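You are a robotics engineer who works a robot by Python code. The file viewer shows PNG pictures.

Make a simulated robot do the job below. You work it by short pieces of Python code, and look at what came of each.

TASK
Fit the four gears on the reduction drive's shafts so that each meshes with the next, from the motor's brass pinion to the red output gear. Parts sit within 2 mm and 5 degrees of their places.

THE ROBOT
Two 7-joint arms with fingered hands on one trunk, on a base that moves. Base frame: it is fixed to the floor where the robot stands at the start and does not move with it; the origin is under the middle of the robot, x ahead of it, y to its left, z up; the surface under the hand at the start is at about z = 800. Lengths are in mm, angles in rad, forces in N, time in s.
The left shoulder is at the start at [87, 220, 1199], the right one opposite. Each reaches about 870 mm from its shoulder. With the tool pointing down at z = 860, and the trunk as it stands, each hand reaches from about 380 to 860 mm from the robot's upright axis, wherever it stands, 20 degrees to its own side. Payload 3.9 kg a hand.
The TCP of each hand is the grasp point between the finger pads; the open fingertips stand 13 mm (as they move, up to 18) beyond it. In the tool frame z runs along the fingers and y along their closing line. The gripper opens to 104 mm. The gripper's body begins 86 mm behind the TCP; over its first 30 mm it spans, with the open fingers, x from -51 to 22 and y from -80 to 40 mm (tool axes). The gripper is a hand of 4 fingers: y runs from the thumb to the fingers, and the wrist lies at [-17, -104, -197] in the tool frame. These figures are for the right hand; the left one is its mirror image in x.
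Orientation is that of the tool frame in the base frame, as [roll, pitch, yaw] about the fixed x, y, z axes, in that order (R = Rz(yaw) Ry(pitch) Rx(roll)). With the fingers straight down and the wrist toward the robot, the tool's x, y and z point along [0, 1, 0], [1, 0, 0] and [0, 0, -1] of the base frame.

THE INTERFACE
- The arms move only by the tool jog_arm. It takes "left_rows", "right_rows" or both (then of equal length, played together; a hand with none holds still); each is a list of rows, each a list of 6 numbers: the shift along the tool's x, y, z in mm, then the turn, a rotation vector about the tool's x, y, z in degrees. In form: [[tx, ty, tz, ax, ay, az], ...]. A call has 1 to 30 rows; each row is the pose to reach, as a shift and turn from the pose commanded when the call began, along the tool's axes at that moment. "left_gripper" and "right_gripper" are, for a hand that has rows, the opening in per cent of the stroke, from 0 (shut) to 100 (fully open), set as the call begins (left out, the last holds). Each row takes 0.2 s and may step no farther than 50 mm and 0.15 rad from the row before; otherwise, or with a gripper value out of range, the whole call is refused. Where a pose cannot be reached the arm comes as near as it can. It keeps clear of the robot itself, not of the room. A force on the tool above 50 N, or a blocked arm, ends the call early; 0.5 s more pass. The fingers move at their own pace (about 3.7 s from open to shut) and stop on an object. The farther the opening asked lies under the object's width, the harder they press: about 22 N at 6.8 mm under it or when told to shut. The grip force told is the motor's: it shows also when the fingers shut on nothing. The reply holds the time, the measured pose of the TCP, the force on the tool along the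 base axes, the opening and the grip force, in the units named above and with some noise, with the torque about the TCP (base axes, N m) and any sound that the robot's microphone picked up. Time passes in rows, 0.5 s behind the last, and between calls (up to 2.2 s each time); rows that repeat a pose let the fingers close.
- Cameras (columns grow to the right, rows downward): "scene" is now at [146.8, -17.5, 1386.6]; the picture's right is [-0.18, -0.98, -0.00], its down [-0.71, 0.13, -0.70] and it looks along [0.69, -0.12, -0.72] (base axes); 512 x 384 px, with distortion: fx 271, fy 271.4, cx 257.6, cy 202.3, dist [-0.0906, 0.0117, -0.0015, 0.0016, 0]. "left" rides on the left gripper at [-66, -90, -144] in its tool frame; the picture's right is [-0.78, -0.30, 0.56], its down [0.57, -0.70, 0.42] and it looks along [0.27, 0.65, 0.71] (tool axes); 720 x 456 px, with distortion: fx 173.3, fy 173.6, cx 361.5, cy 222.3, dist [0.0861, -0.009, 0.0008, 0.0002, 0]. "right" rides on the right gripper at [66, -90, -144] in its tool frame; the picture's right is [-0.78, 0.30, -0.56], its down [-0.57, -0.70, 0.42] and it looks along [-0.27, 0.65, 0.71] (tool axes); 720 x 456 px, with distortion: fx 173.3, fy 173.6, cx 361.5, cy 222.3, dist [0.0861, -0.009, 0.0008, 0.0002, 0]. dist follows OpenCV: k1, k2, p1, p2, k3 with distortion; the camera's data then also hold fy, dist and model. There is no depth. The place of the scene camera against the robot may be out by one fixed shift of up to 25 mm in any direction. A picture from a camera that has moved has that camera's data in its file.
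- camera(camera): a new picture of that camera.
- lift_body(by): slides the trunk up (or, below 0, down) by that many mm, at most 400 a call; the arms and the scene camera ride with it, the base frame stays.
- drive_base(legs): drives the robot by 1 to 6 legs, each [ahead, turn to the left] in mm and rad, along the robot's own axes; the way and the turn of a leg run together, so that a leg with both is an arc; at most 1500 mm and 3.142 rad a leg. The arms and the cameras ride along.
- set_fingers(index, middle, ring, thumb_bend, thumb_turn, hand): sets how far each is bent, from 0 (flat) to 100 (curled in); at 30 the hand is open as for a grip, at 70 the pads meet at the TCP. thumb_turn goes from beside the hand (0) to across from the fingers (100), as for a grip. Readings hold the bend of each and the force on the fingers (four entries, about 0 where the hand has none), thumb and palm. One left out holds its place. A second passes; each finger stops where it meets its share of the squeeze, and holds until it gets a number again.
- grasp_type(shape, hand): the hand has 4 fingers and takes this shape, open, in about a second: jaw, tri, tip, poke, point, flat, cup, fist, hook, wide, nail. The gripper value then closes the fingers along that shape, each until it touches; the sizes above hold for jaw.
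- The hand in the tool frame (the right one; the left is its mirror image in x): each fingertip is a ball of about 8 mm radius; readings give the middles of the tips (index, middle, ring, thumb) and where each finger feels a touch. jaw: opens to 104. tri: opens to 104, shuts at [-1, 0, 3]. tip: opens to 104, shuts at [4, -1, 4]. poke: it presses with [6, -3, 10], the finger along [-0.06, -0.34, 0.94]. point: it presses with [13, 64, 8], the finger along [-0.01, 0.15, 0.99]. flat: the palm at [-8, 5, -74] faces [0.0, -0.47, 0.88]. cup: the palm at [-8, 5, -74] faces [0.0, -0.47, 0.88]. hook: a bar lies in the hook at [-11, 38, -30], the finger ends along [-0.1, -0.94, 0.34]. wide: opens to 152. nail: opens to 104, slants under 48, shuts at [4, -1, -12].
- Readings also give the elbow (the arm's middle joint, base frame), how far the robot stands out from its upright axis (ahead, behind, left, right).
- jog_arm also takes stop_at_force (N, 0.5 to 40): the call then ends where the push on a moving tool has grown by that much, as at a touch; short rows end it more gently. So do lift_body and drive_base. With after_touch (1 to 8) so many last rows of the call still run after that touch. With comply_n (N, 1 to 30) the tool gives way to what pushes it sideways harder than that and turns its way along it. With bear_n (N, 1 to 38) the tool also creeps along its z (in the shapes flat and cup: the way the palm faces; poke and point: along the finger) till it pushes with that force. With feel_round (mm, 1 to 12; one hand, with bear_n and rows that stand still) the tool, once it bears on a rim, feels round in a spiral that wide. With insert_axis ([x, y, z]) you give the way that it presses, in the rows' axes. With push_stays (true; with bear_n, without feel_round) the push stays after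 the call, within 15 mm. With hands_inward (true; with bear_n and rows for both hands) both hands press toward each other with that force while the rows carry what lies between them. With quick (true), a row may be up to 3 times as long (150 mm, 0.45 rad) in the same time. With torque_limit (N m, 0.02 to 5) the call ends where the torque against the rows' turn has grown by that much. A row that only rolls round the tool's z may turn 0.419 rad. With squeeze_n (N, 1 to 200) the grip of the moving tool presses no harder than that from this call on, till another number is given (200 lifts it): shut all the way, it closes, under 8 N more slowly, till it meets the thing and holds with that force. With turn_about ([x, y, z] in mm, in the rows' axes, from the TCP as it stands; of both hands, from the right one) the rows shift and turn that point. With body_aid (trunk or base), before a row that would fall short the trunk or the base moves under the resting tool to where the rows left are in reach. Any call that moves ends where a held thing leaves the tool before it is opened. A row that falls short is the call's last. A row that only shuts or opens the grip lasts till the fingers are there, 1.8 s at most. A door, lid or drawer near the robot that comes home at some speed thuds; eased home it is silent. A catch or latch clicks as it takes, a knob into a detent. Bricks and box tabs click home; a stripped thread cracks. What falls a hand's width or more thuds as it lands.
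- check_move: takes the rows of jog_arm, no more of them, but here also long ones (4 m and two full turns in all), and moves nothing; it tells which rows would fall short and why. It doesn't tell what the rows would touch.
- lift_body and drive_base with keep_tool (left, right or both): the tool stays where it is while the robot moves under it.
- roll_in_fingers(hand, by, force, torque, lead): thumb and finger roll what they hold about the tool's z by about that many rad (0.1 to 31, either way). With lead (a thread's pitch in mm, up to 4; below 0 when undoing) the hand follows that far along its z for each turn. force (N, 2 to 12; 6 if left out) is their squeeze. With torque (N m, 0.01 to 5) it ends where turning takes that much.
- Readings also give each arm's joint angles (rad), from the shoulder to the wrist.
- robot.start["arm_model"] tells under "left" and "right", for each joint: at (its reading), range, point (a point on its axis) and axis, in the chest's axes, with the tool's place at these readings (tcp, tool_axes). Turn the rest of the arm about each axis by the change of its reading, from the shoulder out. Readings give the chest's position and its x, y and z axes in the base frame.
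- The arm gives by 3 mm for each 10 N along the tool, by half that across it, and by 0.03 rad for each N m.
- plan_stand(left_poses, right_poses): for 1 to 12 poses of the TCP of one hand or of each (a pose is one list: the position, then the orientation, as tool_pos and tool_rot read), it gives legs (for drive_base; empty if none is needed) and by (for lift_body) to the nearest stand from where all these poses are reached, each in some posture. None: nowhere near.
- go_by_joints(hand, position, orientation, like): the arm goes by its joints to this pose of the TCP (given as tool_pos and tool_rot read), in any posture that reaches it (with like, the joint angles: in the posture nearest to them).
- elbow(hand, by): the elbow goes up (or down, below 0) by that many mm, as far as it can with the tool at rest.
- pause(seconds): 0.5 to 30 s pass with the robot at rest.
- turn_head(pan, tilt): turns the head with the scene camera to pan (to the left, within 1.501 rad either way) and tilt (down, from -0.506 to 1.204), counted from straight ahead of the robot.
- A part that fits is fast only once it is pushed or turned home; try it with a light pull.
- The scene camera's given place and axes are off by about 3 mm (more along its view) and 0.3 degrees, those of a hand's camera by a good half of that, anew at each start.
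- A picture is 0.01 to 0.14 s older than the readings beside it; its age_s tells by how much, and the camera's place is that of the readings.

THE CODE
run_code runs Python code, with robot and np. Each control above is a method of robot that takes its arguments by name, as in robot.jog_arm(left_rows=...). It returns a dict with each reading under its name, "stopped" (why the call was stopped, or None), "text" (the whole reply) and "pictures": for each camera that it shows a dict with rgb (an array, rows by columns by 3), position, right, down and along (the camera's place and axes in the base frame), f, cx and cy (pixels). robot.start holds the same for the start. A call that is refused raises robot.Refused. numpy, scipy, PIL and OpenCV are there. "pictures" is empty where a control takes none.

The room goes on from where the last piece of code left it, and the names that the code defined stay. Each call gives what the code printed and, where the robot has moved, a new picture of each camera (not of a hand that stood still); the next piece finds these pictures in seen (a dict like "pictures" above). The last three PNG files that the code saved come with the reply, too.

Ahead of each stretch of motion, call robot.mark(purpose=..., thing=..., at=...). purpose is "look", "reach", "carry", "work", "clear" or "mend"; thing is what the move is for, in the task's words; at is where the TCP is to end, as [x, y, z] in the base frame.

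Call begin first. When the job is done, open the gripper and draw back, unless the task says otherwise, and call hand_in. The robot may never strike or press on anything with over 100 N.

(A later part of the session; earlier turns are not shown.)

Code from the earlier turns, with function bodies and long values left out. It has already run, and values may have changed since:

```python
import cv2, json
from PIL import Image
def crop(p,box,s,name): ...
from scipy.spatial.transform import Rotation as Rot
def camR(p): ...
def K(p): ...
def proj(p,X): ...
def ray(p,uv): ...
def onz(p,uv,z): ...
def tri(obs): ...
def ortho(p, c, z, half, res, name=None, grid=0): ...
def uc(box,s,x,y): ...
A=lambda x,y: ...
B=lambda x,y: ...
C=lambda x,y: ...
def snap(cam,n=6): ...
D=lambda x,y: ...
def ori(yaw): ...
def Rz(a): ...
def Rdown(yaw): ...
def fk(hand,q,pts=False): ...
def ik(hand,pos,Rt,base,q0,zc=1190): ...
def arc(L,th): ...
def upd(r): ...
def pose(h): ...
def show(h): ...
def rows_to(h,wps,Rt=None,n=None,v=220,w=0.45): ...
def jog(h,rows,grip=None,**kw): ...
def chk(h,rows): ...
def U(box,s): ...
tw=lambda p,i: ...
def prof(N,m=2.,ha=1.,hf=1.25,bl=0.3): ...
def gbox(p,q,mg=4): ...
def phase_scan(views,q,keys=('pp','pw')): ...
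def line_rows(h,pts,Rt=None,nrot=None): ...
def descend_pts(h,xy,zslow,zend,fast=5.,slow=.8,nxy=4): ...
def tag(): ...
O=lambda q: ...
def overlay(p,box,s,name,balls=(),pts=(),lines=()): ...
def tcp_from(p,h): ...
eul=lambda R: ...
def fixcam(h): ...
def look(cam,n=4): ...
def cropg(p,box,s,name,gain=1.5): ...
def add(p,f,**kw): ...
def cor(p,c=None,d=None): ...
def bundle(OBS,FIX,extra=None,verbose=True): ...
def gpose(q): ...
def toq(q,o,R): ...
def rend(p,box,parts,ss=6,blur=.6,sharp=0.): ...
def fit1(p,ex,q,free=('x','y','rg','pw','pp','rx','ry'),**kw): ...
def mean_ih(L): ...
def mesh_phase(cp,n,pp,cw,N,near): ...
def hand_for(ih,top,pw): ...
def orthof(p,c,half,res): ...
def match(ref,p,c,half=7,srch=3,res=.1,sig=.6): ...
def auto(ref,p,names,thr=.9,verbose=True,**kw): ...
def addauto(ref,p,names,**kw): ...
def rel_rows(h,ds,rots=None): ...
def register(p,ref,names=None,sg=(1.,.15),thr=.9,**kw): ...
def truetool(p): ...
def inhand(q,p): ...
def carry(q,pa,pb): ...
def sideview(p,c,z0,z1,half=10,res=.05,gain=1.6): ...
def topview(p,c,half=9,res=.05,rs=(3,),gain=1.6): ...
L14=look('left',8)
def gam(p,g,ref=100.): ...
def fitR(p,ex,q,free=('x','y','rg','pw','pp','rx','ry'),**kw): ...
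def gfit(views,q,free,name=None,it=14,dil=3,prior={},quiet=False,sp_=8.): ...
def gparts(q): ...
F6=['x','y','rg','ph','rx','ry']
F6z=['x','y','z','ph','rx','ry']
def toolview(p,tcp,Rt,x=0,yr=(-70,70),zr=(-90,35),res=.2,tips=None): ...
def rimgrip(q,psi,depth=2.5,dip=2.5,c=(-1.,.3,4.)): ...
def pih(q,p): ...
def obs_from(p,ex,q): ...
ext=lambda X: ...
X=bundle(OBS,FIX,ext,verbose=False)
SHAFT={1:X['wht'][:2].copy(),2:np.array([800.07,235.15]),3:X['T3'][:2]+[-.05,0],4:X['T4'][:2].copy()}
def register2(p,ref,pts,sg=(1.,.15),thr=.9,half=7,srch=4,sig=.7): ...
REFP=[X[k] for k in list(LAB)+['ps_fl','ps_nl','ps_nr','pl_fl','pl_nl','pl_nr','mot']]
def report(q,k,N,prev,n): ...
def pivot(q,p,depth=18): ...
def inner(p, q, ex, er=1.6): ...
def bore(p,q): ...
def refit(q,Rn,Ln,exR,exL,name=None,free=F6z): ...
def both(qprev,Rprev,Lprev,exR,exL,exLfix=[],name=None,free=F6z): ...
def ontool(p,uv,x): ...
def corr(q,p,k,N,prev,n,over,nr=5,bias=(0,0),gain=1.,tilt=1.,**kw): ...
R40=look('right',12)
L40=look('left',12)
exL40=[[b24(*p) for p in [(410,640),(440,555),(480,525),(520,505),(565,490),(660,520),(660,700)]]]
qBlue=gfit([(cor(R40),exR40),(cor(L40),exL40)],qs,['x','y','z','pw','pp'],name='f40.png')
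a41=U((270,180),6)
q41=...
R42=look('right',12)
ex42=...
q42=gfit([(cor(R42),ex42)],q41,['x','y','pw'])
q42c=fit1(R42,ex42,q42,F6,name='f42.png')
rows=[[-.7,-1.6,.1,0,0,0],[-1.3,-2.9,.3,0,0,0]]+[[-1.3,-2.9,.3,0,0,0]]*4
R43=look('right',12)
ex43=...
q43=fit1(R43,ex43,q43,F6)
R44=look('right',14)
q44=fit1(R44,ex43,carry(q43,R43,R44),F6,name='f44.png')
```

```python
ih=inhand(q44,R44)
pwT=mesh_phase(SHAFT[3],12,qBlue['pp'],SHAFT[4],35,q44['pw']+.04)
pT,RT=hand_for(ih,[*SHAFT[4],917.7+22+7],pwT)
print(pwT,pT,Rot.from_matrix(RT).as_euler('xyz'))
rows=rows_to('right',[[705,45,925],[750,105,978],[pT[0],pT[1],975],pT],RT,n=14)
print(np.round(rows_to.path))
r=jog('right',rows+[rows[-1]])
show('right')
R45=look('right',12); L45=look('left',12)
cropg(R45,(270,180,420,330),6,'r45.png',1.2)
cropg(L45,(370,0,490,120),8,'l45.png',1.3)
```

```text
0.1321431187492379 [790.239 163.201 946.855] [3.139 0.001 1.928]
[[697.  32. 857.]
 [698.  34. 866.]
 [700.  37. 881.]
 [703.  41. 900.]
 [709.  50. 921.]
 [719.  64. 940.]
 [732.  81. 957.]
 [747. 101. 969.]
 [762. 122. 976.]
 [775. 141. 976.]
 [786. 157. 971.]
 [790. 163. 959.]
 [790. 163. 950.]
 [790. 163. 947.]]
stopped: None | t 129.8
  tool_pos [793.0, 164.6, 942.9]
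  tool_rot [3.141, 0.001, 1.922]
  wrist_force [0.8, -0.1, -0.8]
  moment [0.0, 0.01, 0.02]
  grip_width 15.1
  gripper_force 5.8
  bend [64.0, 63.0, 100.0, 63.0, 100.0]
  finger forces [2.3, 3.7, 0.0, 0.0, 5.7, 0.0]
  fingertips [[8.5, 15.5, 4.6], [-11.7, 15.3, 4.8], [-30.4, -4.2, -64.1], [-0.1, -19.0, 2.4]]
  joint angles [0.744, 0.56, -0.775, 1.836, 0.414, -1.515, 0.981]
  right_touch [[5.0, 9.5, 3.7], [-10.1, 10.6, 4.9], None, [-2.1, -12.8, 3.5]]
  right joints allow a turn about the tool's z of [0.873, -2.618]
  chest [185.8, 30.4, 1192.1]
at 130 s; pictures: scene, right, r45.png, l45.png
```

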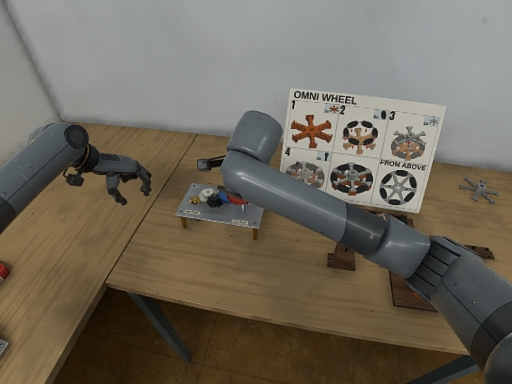

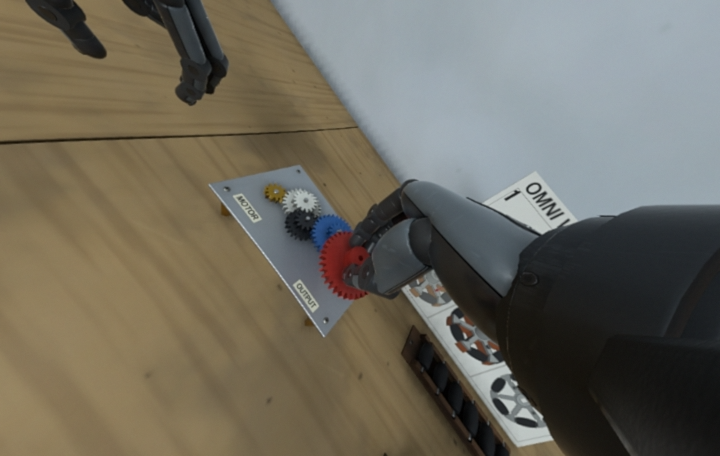

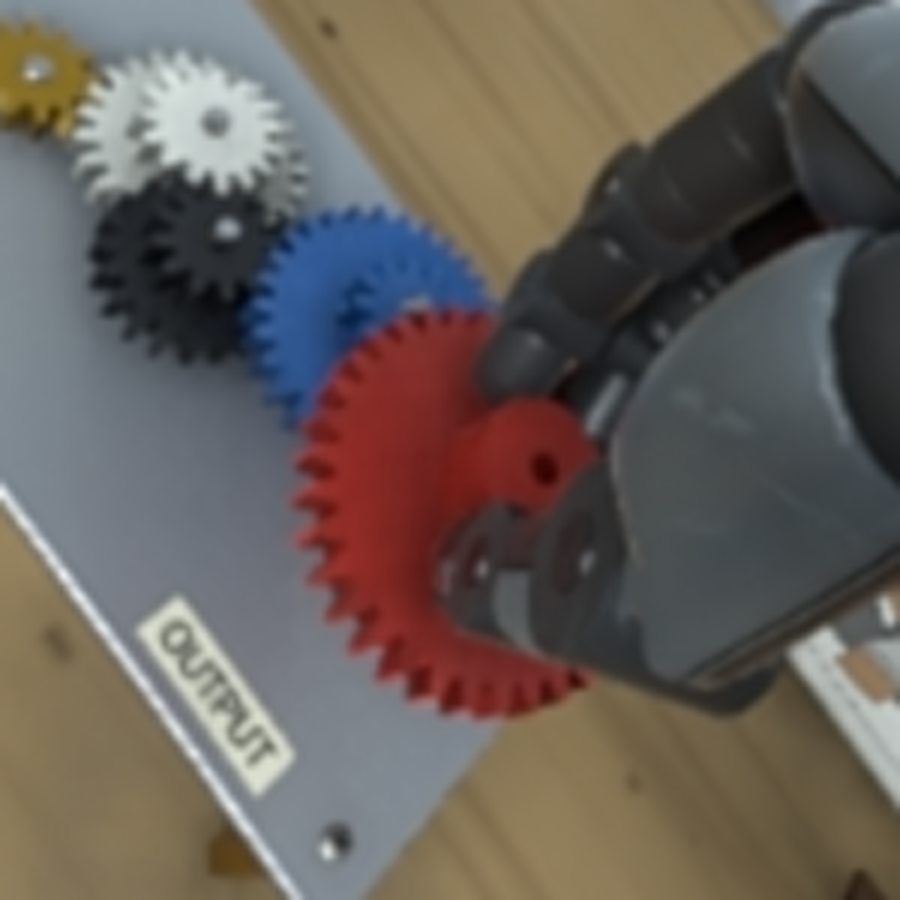

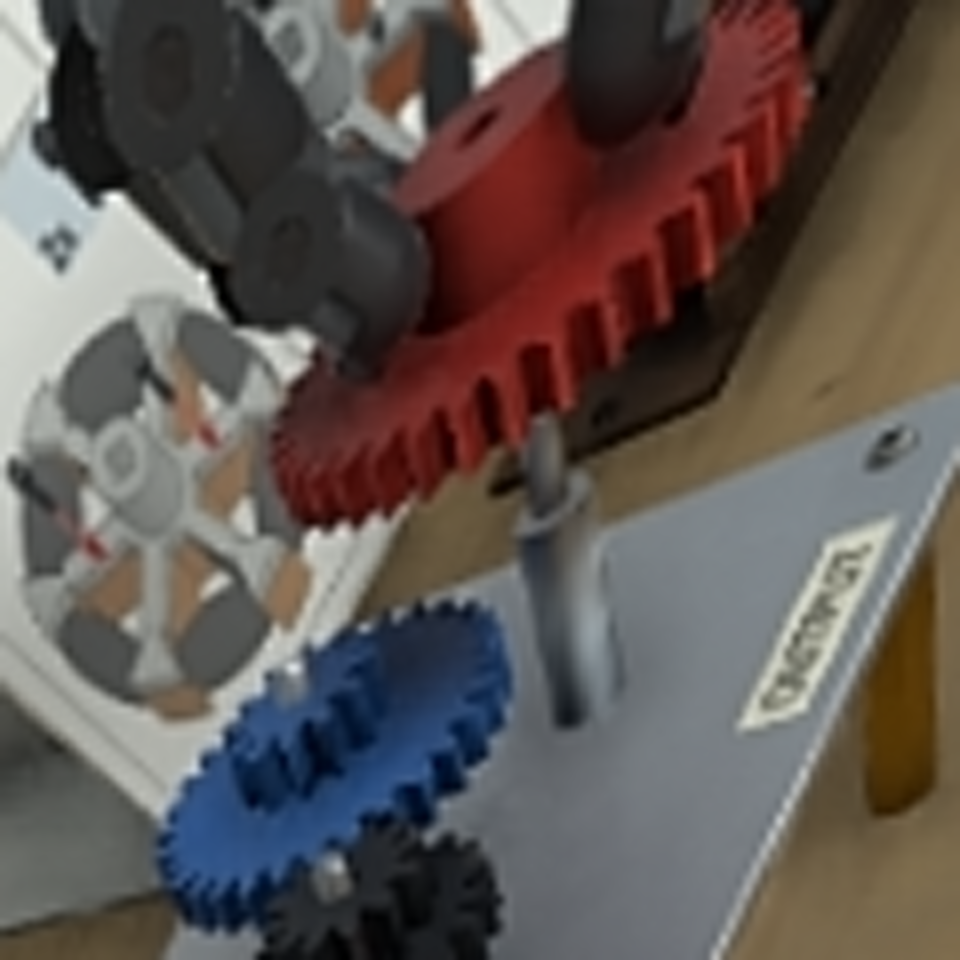

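```python
b45=U((370,0),8)
register2(R45,R40,REFP,srch=6,sg=(2.,.2),thr=.9)
register2(L45,L14,REFP+[X['T4']-[0,0,22.5]],thr=.93)
exL45=[[b45(*p) for p in [(250,150),(385,180),(425,225),(438,270),(425,325),(385,385),(335,385),(315,345),(250,350)]],
       [b45(*p) for p in [(565,-40),(560,70),(570,130),(610,160),(685,130),(712,50),(720,-40)]],
       [b45(*p) for p in [(520,410),(570,405),(580,470),(520,490)]]]
q=carry(q44,R44,R45); print('carried',O(q),q['rx'],q['ry'],q['pw'])
print(gbox(cor(L45),q,6))
```

```text
reg R 11 pts [ 0.489  1.703 -1.164 -0.05   0.252 -0.163] median px 0.08
reg L 10 pts [ 0.314  0.198 -0.308  0.08   0.009 -0.014] median px 0.05
carried [791.527 161.368 942.67 ] 0.0035990652066933086 0.004761484489086718 0.12660169192712153
(396, 0, 476, 74)
at 130 s; pictures: none, as the robot has not moved
```

```python
q45=refit(q,R45,L45,ex43,exL45,'f45.png')
report(q45,4,35,qBlue,12)
exBr=[[a41(*p) for p in [(290,440),(320,380),(360,330),(410,295),(500,295),(520,500)]],[a41(*p) for p in [(200,200),(320,200),(285,250),(265,300),(262,370),(200,380)]]]
qq=gfit([(cor(R45),exBr)],qBlue,['x','y','pw','pp'])
qq=gfit([(cor(L45),exL40)],qBlue,['x','y','pw','pp'])
qq=gfit([(cor(L40),exL40)],qBlue,['x','y','pw','pp'])
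print(np.linalg.norm(SHAFT[4]-O(qBlue)[:2]), X['T4'])
```

```text
RL rms 2.44 z=943.41 pw=0.123 x=791.067(0.044) y=161.308(0.065) z=943.414(0.049) ph=0.000(0.002) rx=0.022(0.003) ry=0.036(0.003)
   in tool [-2.162 -1.006 -0.587] axis [-0.029  0.026 -0.999] turn 103.09 tip depth under top [5.1 4.7 3.5]
bore (array([790.853, 161.51 , 943.586]), [array([ 0.013, -0.015]), array([0.018, 0.002])])
bottom [790.279 161.793 921.434] to shaft [ 0.235 -0.91 ] over tip 3.83 over seat 25.93 turn deg 0.53
R rms 3.48 z=903.39 pw=1.109 x=819.715(0.116) y=197.633(0.082) pw=1.109(0.003) pp=1.316(0.017)
L rms 4.77 z=903.39 pw=1.107 x=819.997(0.083) y=197.588(0.086) pw=1.107(0.003) pp=1.315(0.009)
L rms 4.75 z=903.39 pw=1.108 x=819.966(0.075) y=197.619(0.079) pw=1.108(0.003) pp=1.315(0.007)
47.02280173454634 [790.514 160.883 917.692]
at 130 s; pictures: f45.png
```

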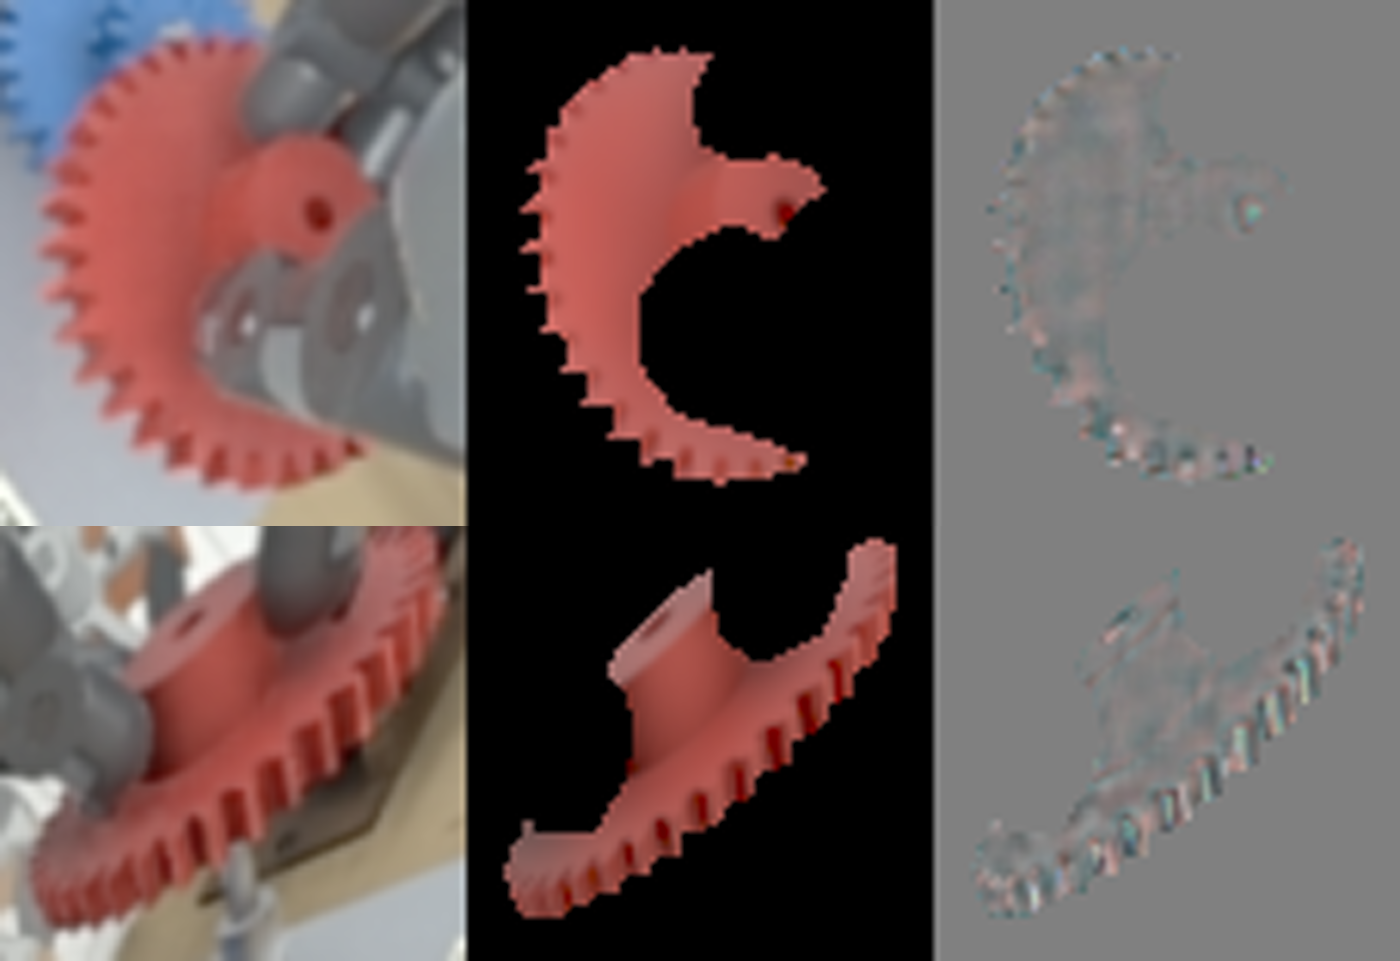

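```python
exBlueR=[a41(*p) for p in [(270,450),(320,455),(345,395),(385,352),(440,332),(500,335),(500,270),(330,270)]]
qa=fit1(R45,ex43+[exBlueR],q,F6,name='fa.png'); pih(qa,R45)
for p,qq in ((R44,q44),(R45,qa),(R45,q45)):
    o,R=gpose(qq); print(proj(cor(p),o).round(2),proj(cor(p),o-22*R[:,2]).round(2))
qb=fit1(L45,exL45,q45,F6,name='fb.png'); pih(qb,R45)
qc=gfit([(cor(R45),ex43+[exBlueR]),(cor(L45),exL45)],q45,F6z,dil=2); pih(qc,R45); report(qc,4,35,qBlue,12)
qd=refit(dict(q45,rx=qa['rx'],ry=qa['ry']),R45,L45,ex43,exL45,None,['x','y','z','ph']); report(qd,4,35,qBlue,12)
A=R44['f32'][225:305,312:382]; B=R45['f32'][225:305,312:382]
im=np.hstack([A,B,128+2*(A-B)]); Image.fromarray(cv2.resize(np.clip(im*1.2,0,255).astype(np.uint8),None,fx=7,fy=7,interpolation=cv2.INTER_CUBIC)).save('d.png')
```

```text
R rms 2.58 z=941.79 pw=0.129 x=792.097(0.064) y=161.034(0.069) rg=0.000(0.413) ph=0.000(0.003) rx=0.028(0.006) ry=0.028(0.008)
   in tool [-2.782 -0.132  1.03 ] axis [-0.032  0.016 -0.999] turn 102.74 tip depth under top [3.7 3.2 1.8]
[360.32 257.65] [349.53 263.14]
[360.36 257.8 ] [349.07 263.17]
[360.5  257.77] [349.07 263.38]
L rms 6.41 z=944.20 pw=0.131 x=790.427(0.093) y=163.459(0.109) rg=0.000(0.595) ph=0.000(0.004) rx=0.031(0.004) ry=0.034(0.004)
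   in tool [ 0.081 -0.866 -1.36 ] axis [-0.037  0.021 -0.999] turn 102.61 tip depth under top [5.9 5.4 4.1]
RL rms 4.51 z=943.45 pw=0.131 x=791.164(0.042) y=161.521(0.063) z=943.451(0.040) ph=0.000(0.002) rx=0.027(0.002) ry=0.034(0.003)
   in tool [-1.996 -0.841 -0.623] axis [-0.033  0.022 -0.999] turn 102.61 tip depth under top [5.2 4.7 3.5]
bottom [790.422 162.116 921.471] to shaft [ 0.092 -1.233] over tip 3.87 over seat 25.97 turn deg 0.06
RL rms 2.46 z=943.46 pw=0.128 x=791.051(0.039) y=161.315(0.065) z=943.462(0.037) ph=0.000(0.002)
   in tool [-2.15  -1.018 -0.635] axis [-0.032  0.016 -0.999] turn 102.81 tip depth under top [5.3 4.9 3.4]
bore (array([790.853, 161.51 , 943.585]), [array([ 0.012, -0.015]), array([0.017, 0.002])])
bottom [790.439 161.93  921.479] to shaft [ 0.075 -1.047] over tip 3.88 over seat 25.98 turn deg 0.26
at 130 s; pictures: fa.png, fb.png, d.png
```

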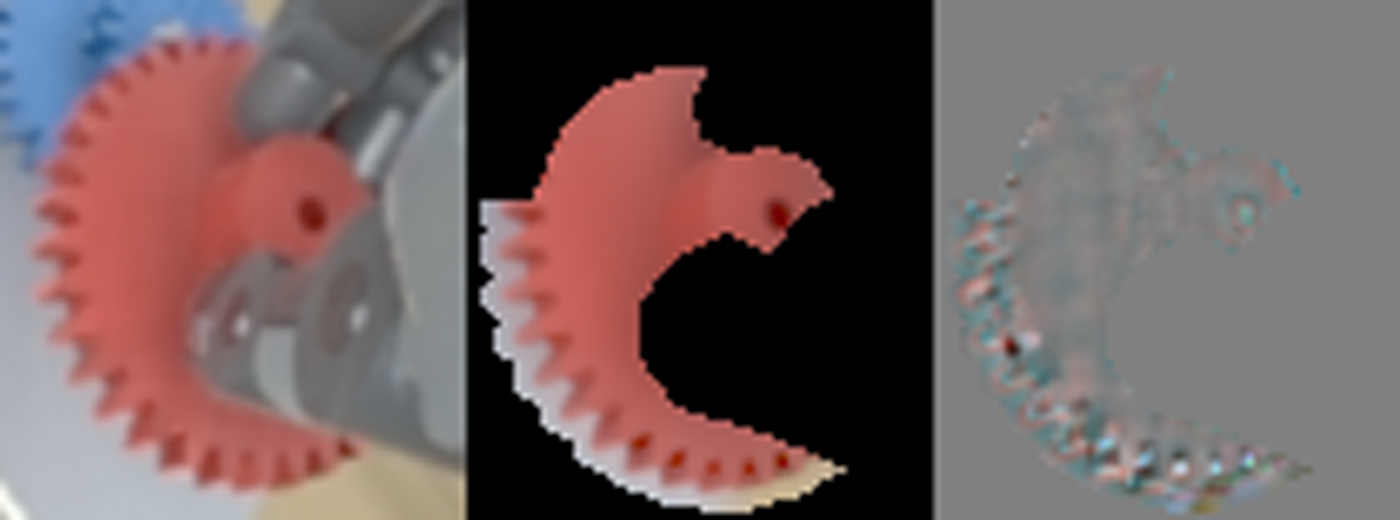

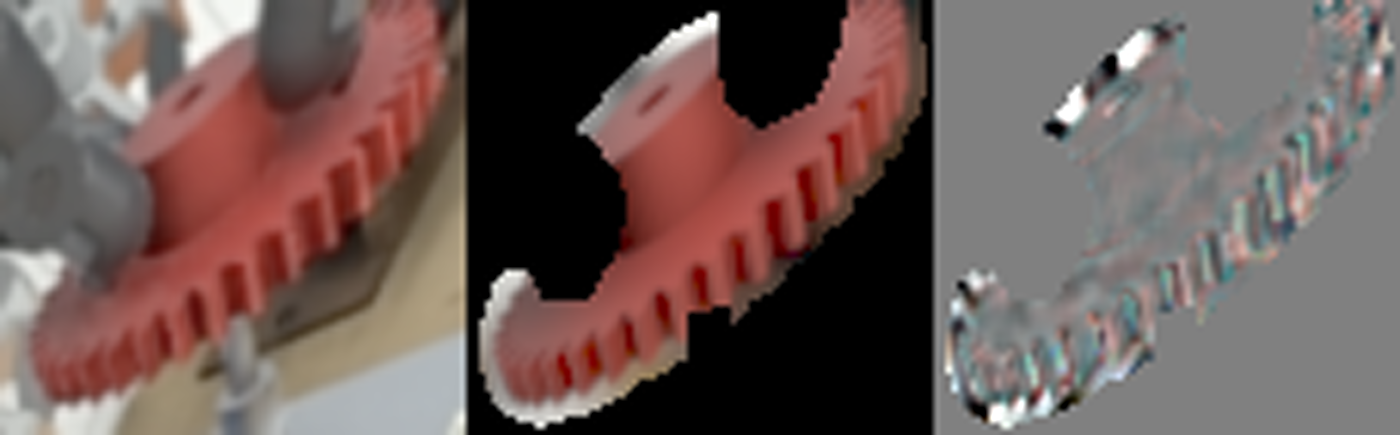

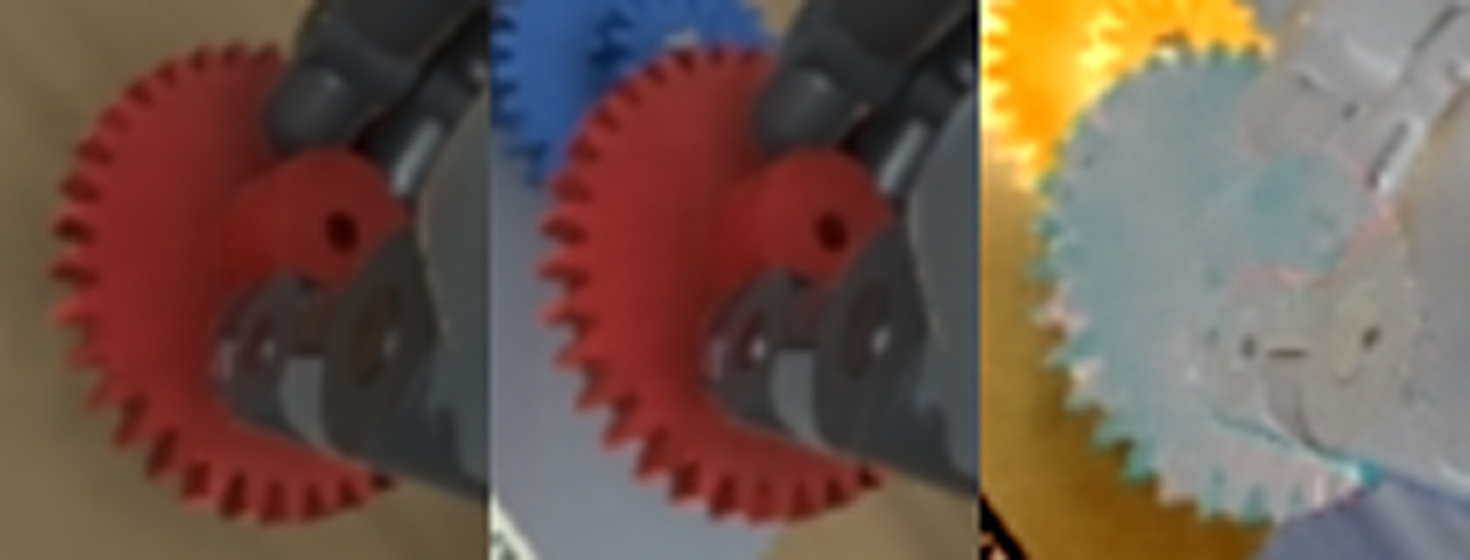

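```python
q45=dict(qd,rx=.026,ry=.032)
r=corr(q45,R45,4,35,qBlue,12,2.0,nr=4,stop_at_force=3)
show('right')
q46,R46,L46,exL46=both(q45,R45,L45,ex43,exL45,[],'f46.png')
report(q46,4,35,qBlue,12)
```

```text
move [ 0.17 -1.   -1.88] [-1.49 -1.83  0.26]
stopped: None | t 131.0
  tool_pos [790.0, 163.2, 942.5]
  tool_rot [3.119, 0.035, 1.927]
  wrist_force [0.1, -0.5, -0.2]
  moment [-0.01, 0.01, 0.0]
  grip_width 15.3
  gripper_force 5.7
  bend [64.0, 63.0, 100.0, 63.0, 100.0]
  finger forces [2.3, 3.6, 0.1, 0.0, 5.7, 0.1]
  fingertips [[8.5, 15.5, 4.6], [-11.7, 15.3, 4.8], [-30.4, -4.2, -64.1], [-0.1, -19.0, 2.4]]
  joint angles [0.744, 0.567, -0.796, 1.847, 0.377, -1.518, 0.981]
  right_touch [[4.4, 9.9, 4.0], [-10.5, 9.3, 5.0], None, [-2.0, -13.2, 3.7]]
  right joints allow a turn about the tool's z of [0.873, -2.793]
  chest [185.8, 30.4, 1192.1]
reg R 11 pts [ 1.983  1.057  0.6   -0.149  0.21  -0.148] median px 0.05
reg L 10 pts [ 0.429  0.205 -0.187  0.061  0.018 -0.028] median px 0.05
carried [790.666 159.608 943.189] 0.002 -0.002 0.134
RL rms 2.81 z=942.99 pw=0.136 x=790.863(0.045) y=159.920(0.068) z=942.986(0.051) ph=0.000(0.003) rx=0.002(0.003) ry=0.005(0.004)
   in tool [-1.921 -0.729 -0.432] axis [-0.034  0.027 -0.999] turn 102.68 tip depth under top [4.9 4.5 3.4]
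bore (array([790.75 , 159.86 , 943.042]), [array([ 0.024, -0.027]), array([0.032, 0.006])])
bottom [790.754 159.964 920.986] to shaft [-0.24   0.919] over tip 3.39 over seat 25.49 turn deg -0.23
at 131 s; pictures: scene, f46.png
```

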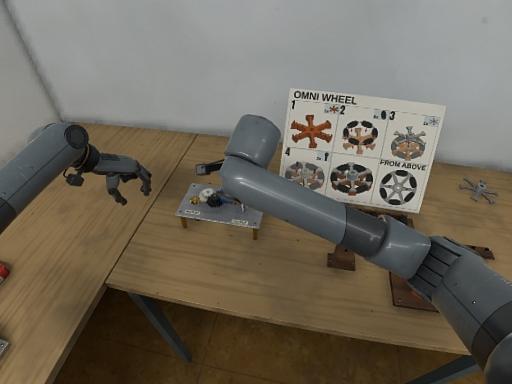

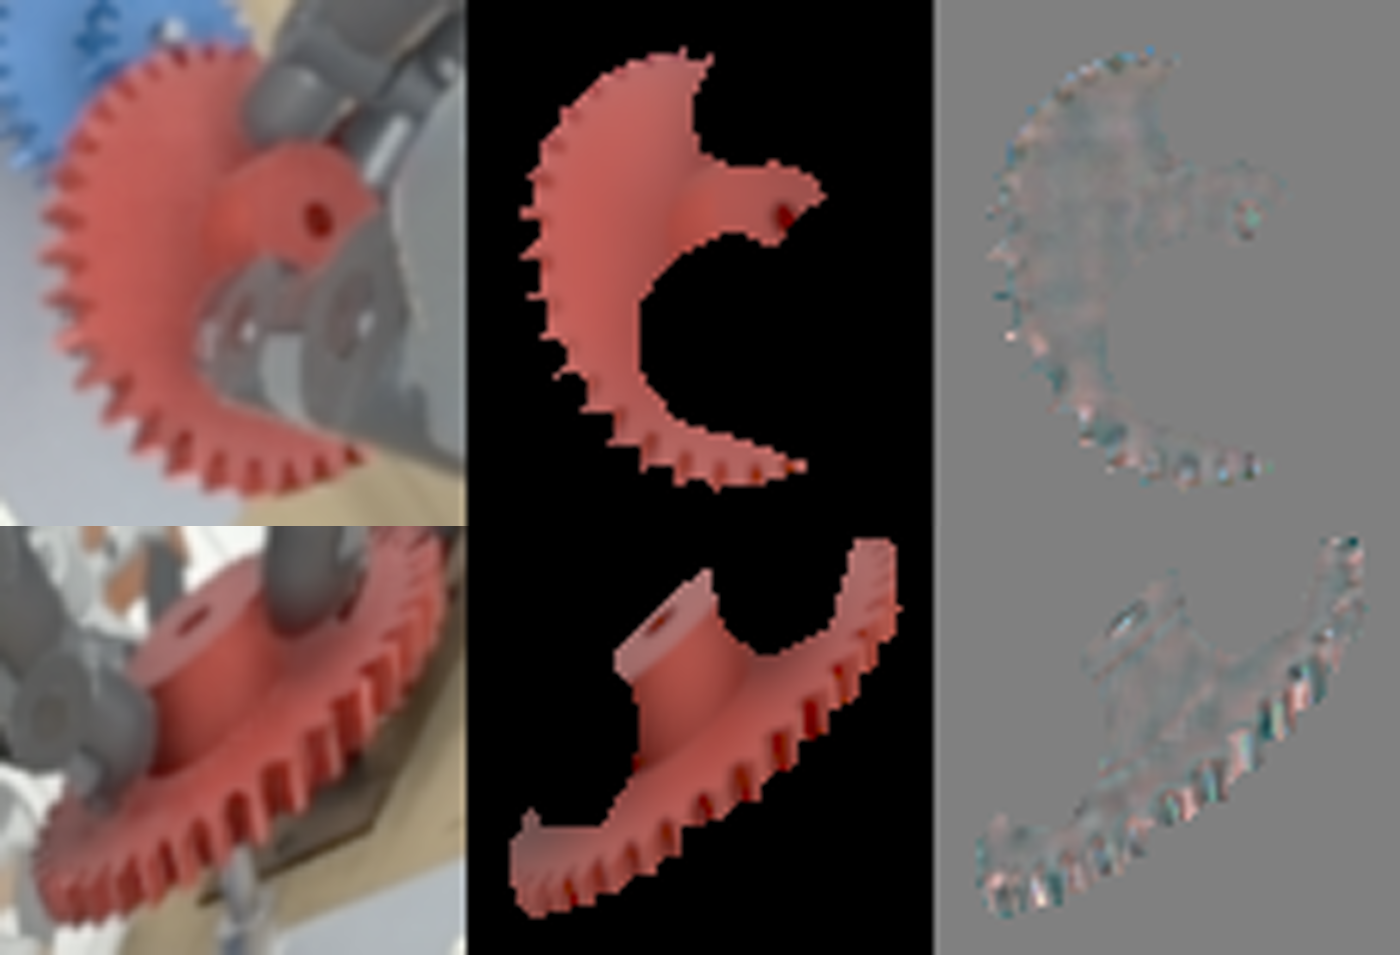

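```python
d=np.array([-.2,.85,-2.2])
r=jog('right',rel_rows('right',[d*u for u in (.3,.7,1)]),stop_at_force=3)
show('right')
q47,R47,L47,exL47=both(q46,R46,L46,ex43,exL46,[],None)
report(q47,4,35,qBlue,12)
```

```text
stopped: None | t 131.8
  tool_pos [791.1, 162.9, 941.3]
  tool_rot [3.119, 0.035, 1.927]
  wrist_force [-0.3, 0.4, -0.7]
  moment [0.05, -0.01, 0.0]
  grip_width 15.3
  gripper_force 5.3
  bend [64.0, 63.0, 100.0, 63.0, 100.0]
  finger forces [2.2, 3.8, 0.0, 0.0, 5.7, 0.0]
  fingertips [[8.5, 15.5, 4.6], [-11.7, 15.3, 4.8], [-30.4, -4.2, -64.1], [-0.1, -19.0, 2.4]]
  joint angles [0.744, 0.564, -0.799, 1.845, 0.375, -1.517, 0.981]
  right_touch [[4.9, 10.1, 3.8], [-9.5, 10.7, 5.1], None, [-2.9, -13.2, 3.7]]
  right joints allow a turn about the tool's z of [0.873, -2.793]
  chest [185.8, 30.4, 1192.1]
reg R 11 pts [ 0.241  0.264 -0.556 -0.022  0.24  -0.045] median px 0.05
reg L 10 pts [ 0.388  0.237 -0.193  0.062  0.017 -0.014] median px 0.03
carried [790.303 161.056 941.759] -0.0 0.007 0.136
RL rms 2.61 z=941.72 pw=0.136 x=790.230(0.046) y=160.885(0.062) z=941.717(0.048) ph=0.000(0.002) rx=0.002(0.003) ry=0.003(0.004)
   in tool [-2.055 -0.858 -0.388] axis [-0.034  0.023 -0.999] turn 102.72 tip depth under top [5.  4.5 3.3]
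bore (array([790.175, 160.967, 941.763]), [array([-0.011,  0.012]), array([-0.015, -0.003])])
bottom [790.162 160.924 919.717] to shaft [ 0.352 -0.042] over tip 2.12 over seat 24.22 turn deg -0.20
at 132 s; pictures: scene
```

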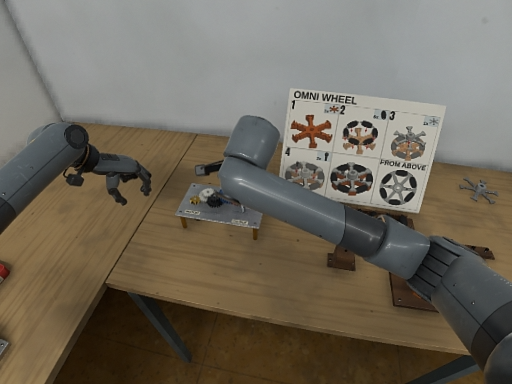

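```python
zs=[.3,.8,1.3,1.8,2.3,2.8,3.4,4.1,4.9,5.8]+list(np.linspace(6.8,25.6,20))
ds=[[.3*min(1,(i+1)/2),0,-z] for i,z in enumerate(zs)]
r=jog('right',rel_rows('right',ds),stop_at_force=3)
show('right')
q48,R48,L48,exL48=both(q47,R47,L47,ex43,exL47,[],'f48.png')
report(q48,4,35,qBlue,12)
cropg(L48,(370,0,490,120),8,'l48.png',1.3)
cropg(R48,(270,180,420,330),6,'r48.png',1.2)
```

```text
stopped: stopped in row 30 (right hand): the force on the tool changed by as much as was asked; the commanded pose now lies on the row's line, as far along as the tool got | t 138.7
  tool_pos [792.4, 162.6, 916.4]
  tool_rot [3.119, 0.035, 1.927]
  wrist_force [0.4, -0.6, 0.0]
  moment [-0.01, 0.02, -0.01]
  grip_width 17.3
  gripper_force 6.4
  bend [65.0, 64.0, 100.0, 62.0, 100.0]
  finger forces [2.6, 4.7, 0.0, 0.0, 7.1, 0.0]
  fingertips [[7.8, 14.7, 2.0], [-11.4, 16.2, 3.9], [-30.4, -4.2, -64.1], [-0.1, -19.0, 2.4]]
  joint angles [0.723, 0.569, -0.836, 1.817, 0.353, -1.463, 1.0]
  right_touch [[5.0, 9.2, 3.1], [-10.2, 10.1, 4.1], None, [-0.9, -13.2, 3.0]]
  right joints allow a turn about the tool's z of [1.222, -2.618]
  stopped in row 30 (right hand) the force on the tool changed by as much as was asked; the commanded pose now lies on the row's line, as far along as the tool got
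  chest [186.7, 28.7, 1190.2]
reg R 11 pts [-0.802  0.498 -1.079 -0.105  0.116 -0.029] median px 0.05
reg L 9 pts [ 0.504  0.377  0.03   0.019  0.031 -0.015] median px 0.05
carried [790.863 161.014 916.767] 0.001 0.001 0.136
RL rms 3.15 z=917.58 pw=0.126 x=790.455(0.061) y=160.702(0.082) z=917.579(0.072) ph=0.000(0.003) rx=0.009(0.004) ry=-0.016(0.005)
   in tool [-2.23  -1.331 -1.207] axis [-0.035  0.004 -0.999] turn 103.29 tip depth under top [3.5 4.7 3.8]
bore (array([791.312, 163.547, 917.879]), [array([ 0.322, -0.316]), array([0.355, 0.09 ])])
bottom [790.816 160.896 895.583] to shaft [-0.302 -0.013] over tip -22.02 over seat 0.08 turn deg 0.34
at 139 s; pictures: scene, right, f48.png, l48.png, r48.png
```

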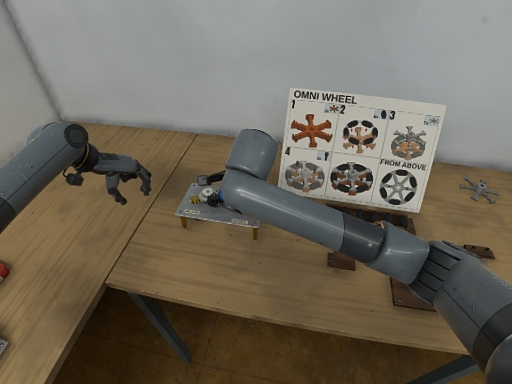

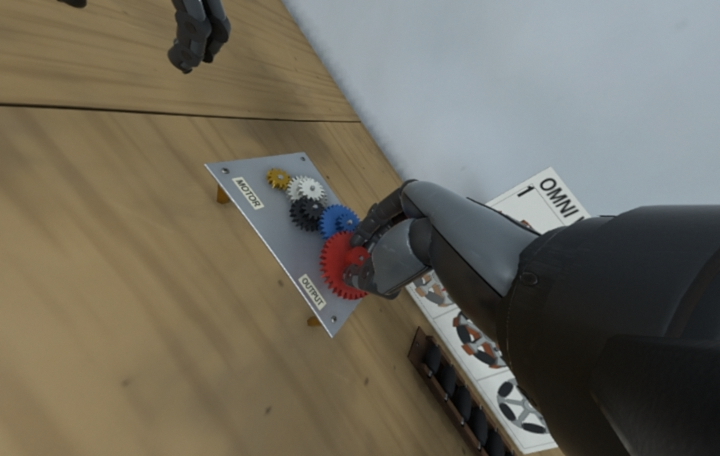

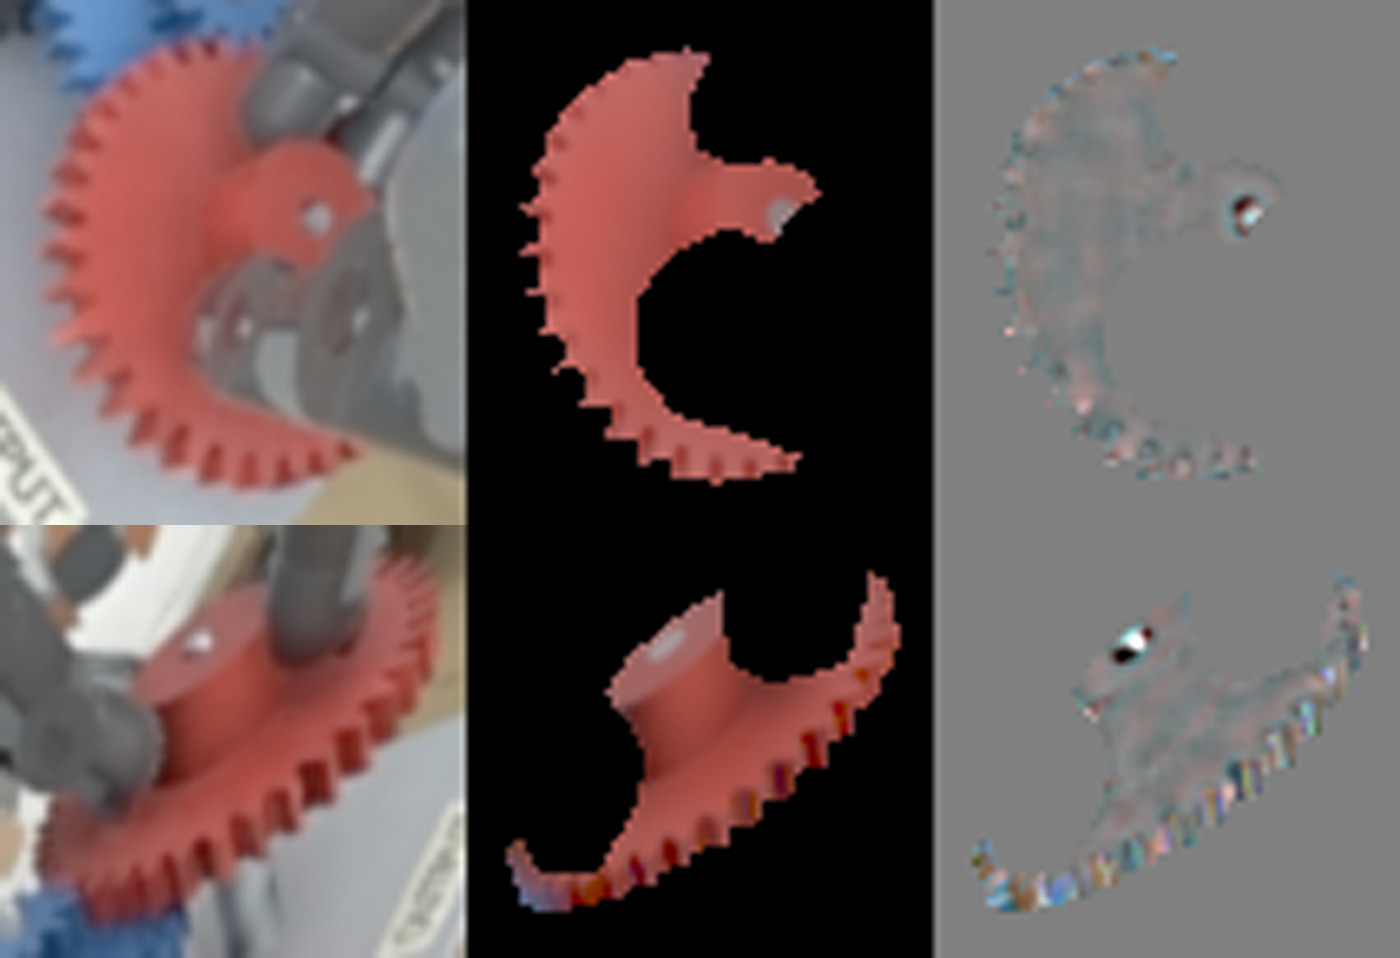

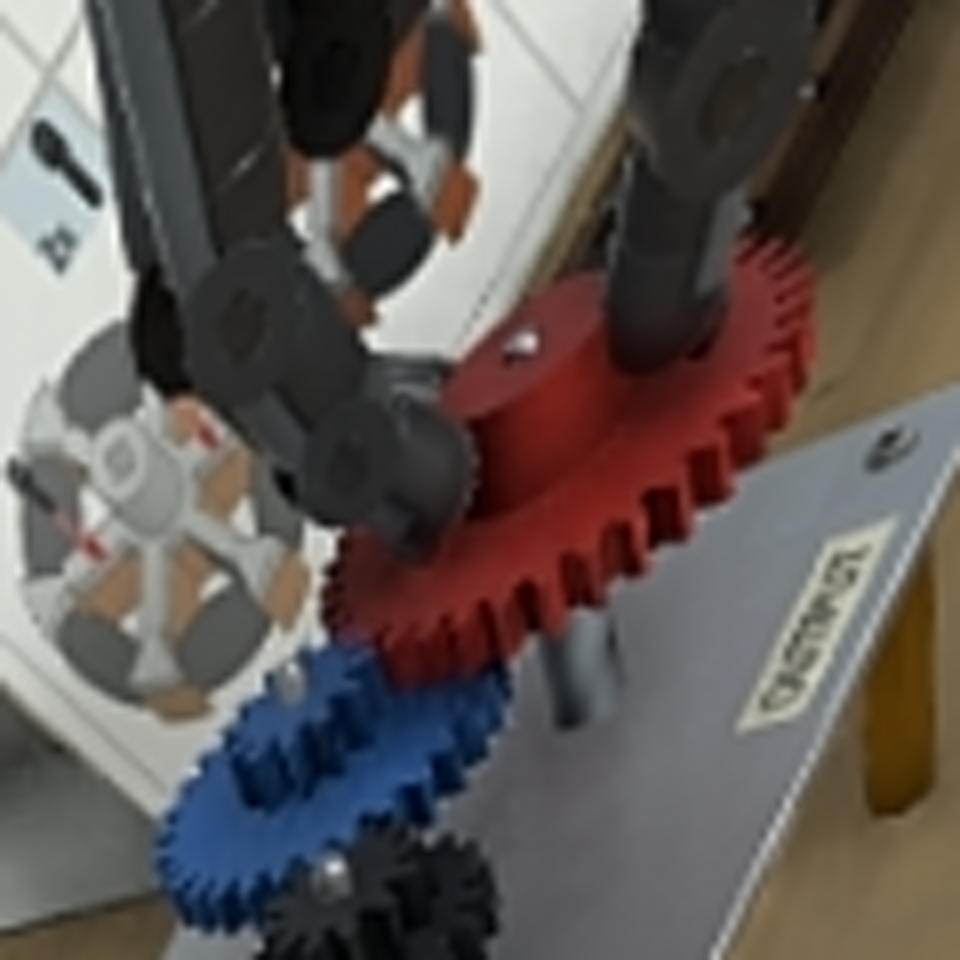

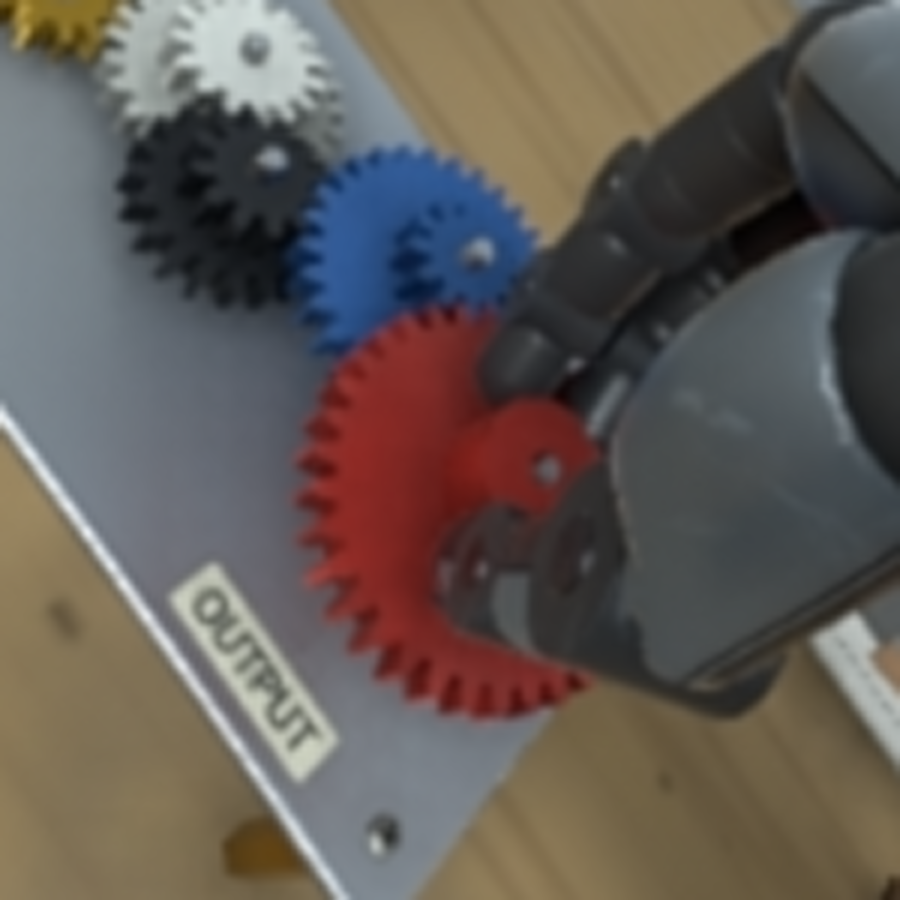

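```python
robot.mark(purpose='clear',thing='red output gear',at=[740,50,1000])
p0,_=pose('right')
lead=rel_rows('right',[[0,0,z] for z in (0,.3,.8)])
rows=rows_to('right',[p0+[0,0,75],[740,50,1000]],n=11)
print(np.round(rows_to.path))
r=jog('right',lead+rows,grip=45)
show('right')
R49=look('right',12); L49=look('left',12); S49=look('scene',12)
cropg(L49,(350,20,490,180),7,'l49.png',1.3)
c=proj(cor(R49),np.array([805,215,890.])); print(c)
x0,y0=int(c[0])-60,int(c[1])-55
cropg(R49,(x0,y0,x0+125,y0+125),8,'r49.png',1.2)
cropg(S49,(165,165,285,250),9,'s49.png',1.2)
```

```text
[[ 792.  163.  920.]
 [ 792.  163.  931.]
 [ 792.  162.  948.]
 [ 791.  159.  969.]
 [ 783.  143.  986.]
 [ 773.  121.  993.]
 [ 762.   98.  996.]
 [ 753.   78.  998.]
 [ 746.   63.  999.]
 [ 742.   53. 1000.]
 [ 740.   50. 1000.]]
stopped: None | t 143.0
  tool_pos [738.0, 49.9, 1001.5]
  tool_rot [3.119, 0.035, 1.927]
  wrist_force [-0.9, 0.0, -1.6]
  moment [0.01, -0.01, 0.0]
  grip_width 47.5
  gripper_force 0.0
  bend [53.0, 52.0, 95.0, 51.0, 100.0]
  finger forces [0.0, 0.0, 0.1, 0.0, 0.0, 0.0]
  fingertips [[11.0, 30.6, 3.9], [-11.5, 31.9, 3.8], [-30.2, -7.4, -54.0], [0.2, -31.8, 3.1]]
  joint angles [0.515, 0.824, -0.538, 2.3, 0.518, -1.681, 0.932]
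  right joints allow a turn about the tool's z of [0.524, -4.189]
  chest [186.7, 28.9, 1190.0]
[282.307 175.332]
at 143 s; pictures: scene, right, l49.png, r49.png, s49.png
```

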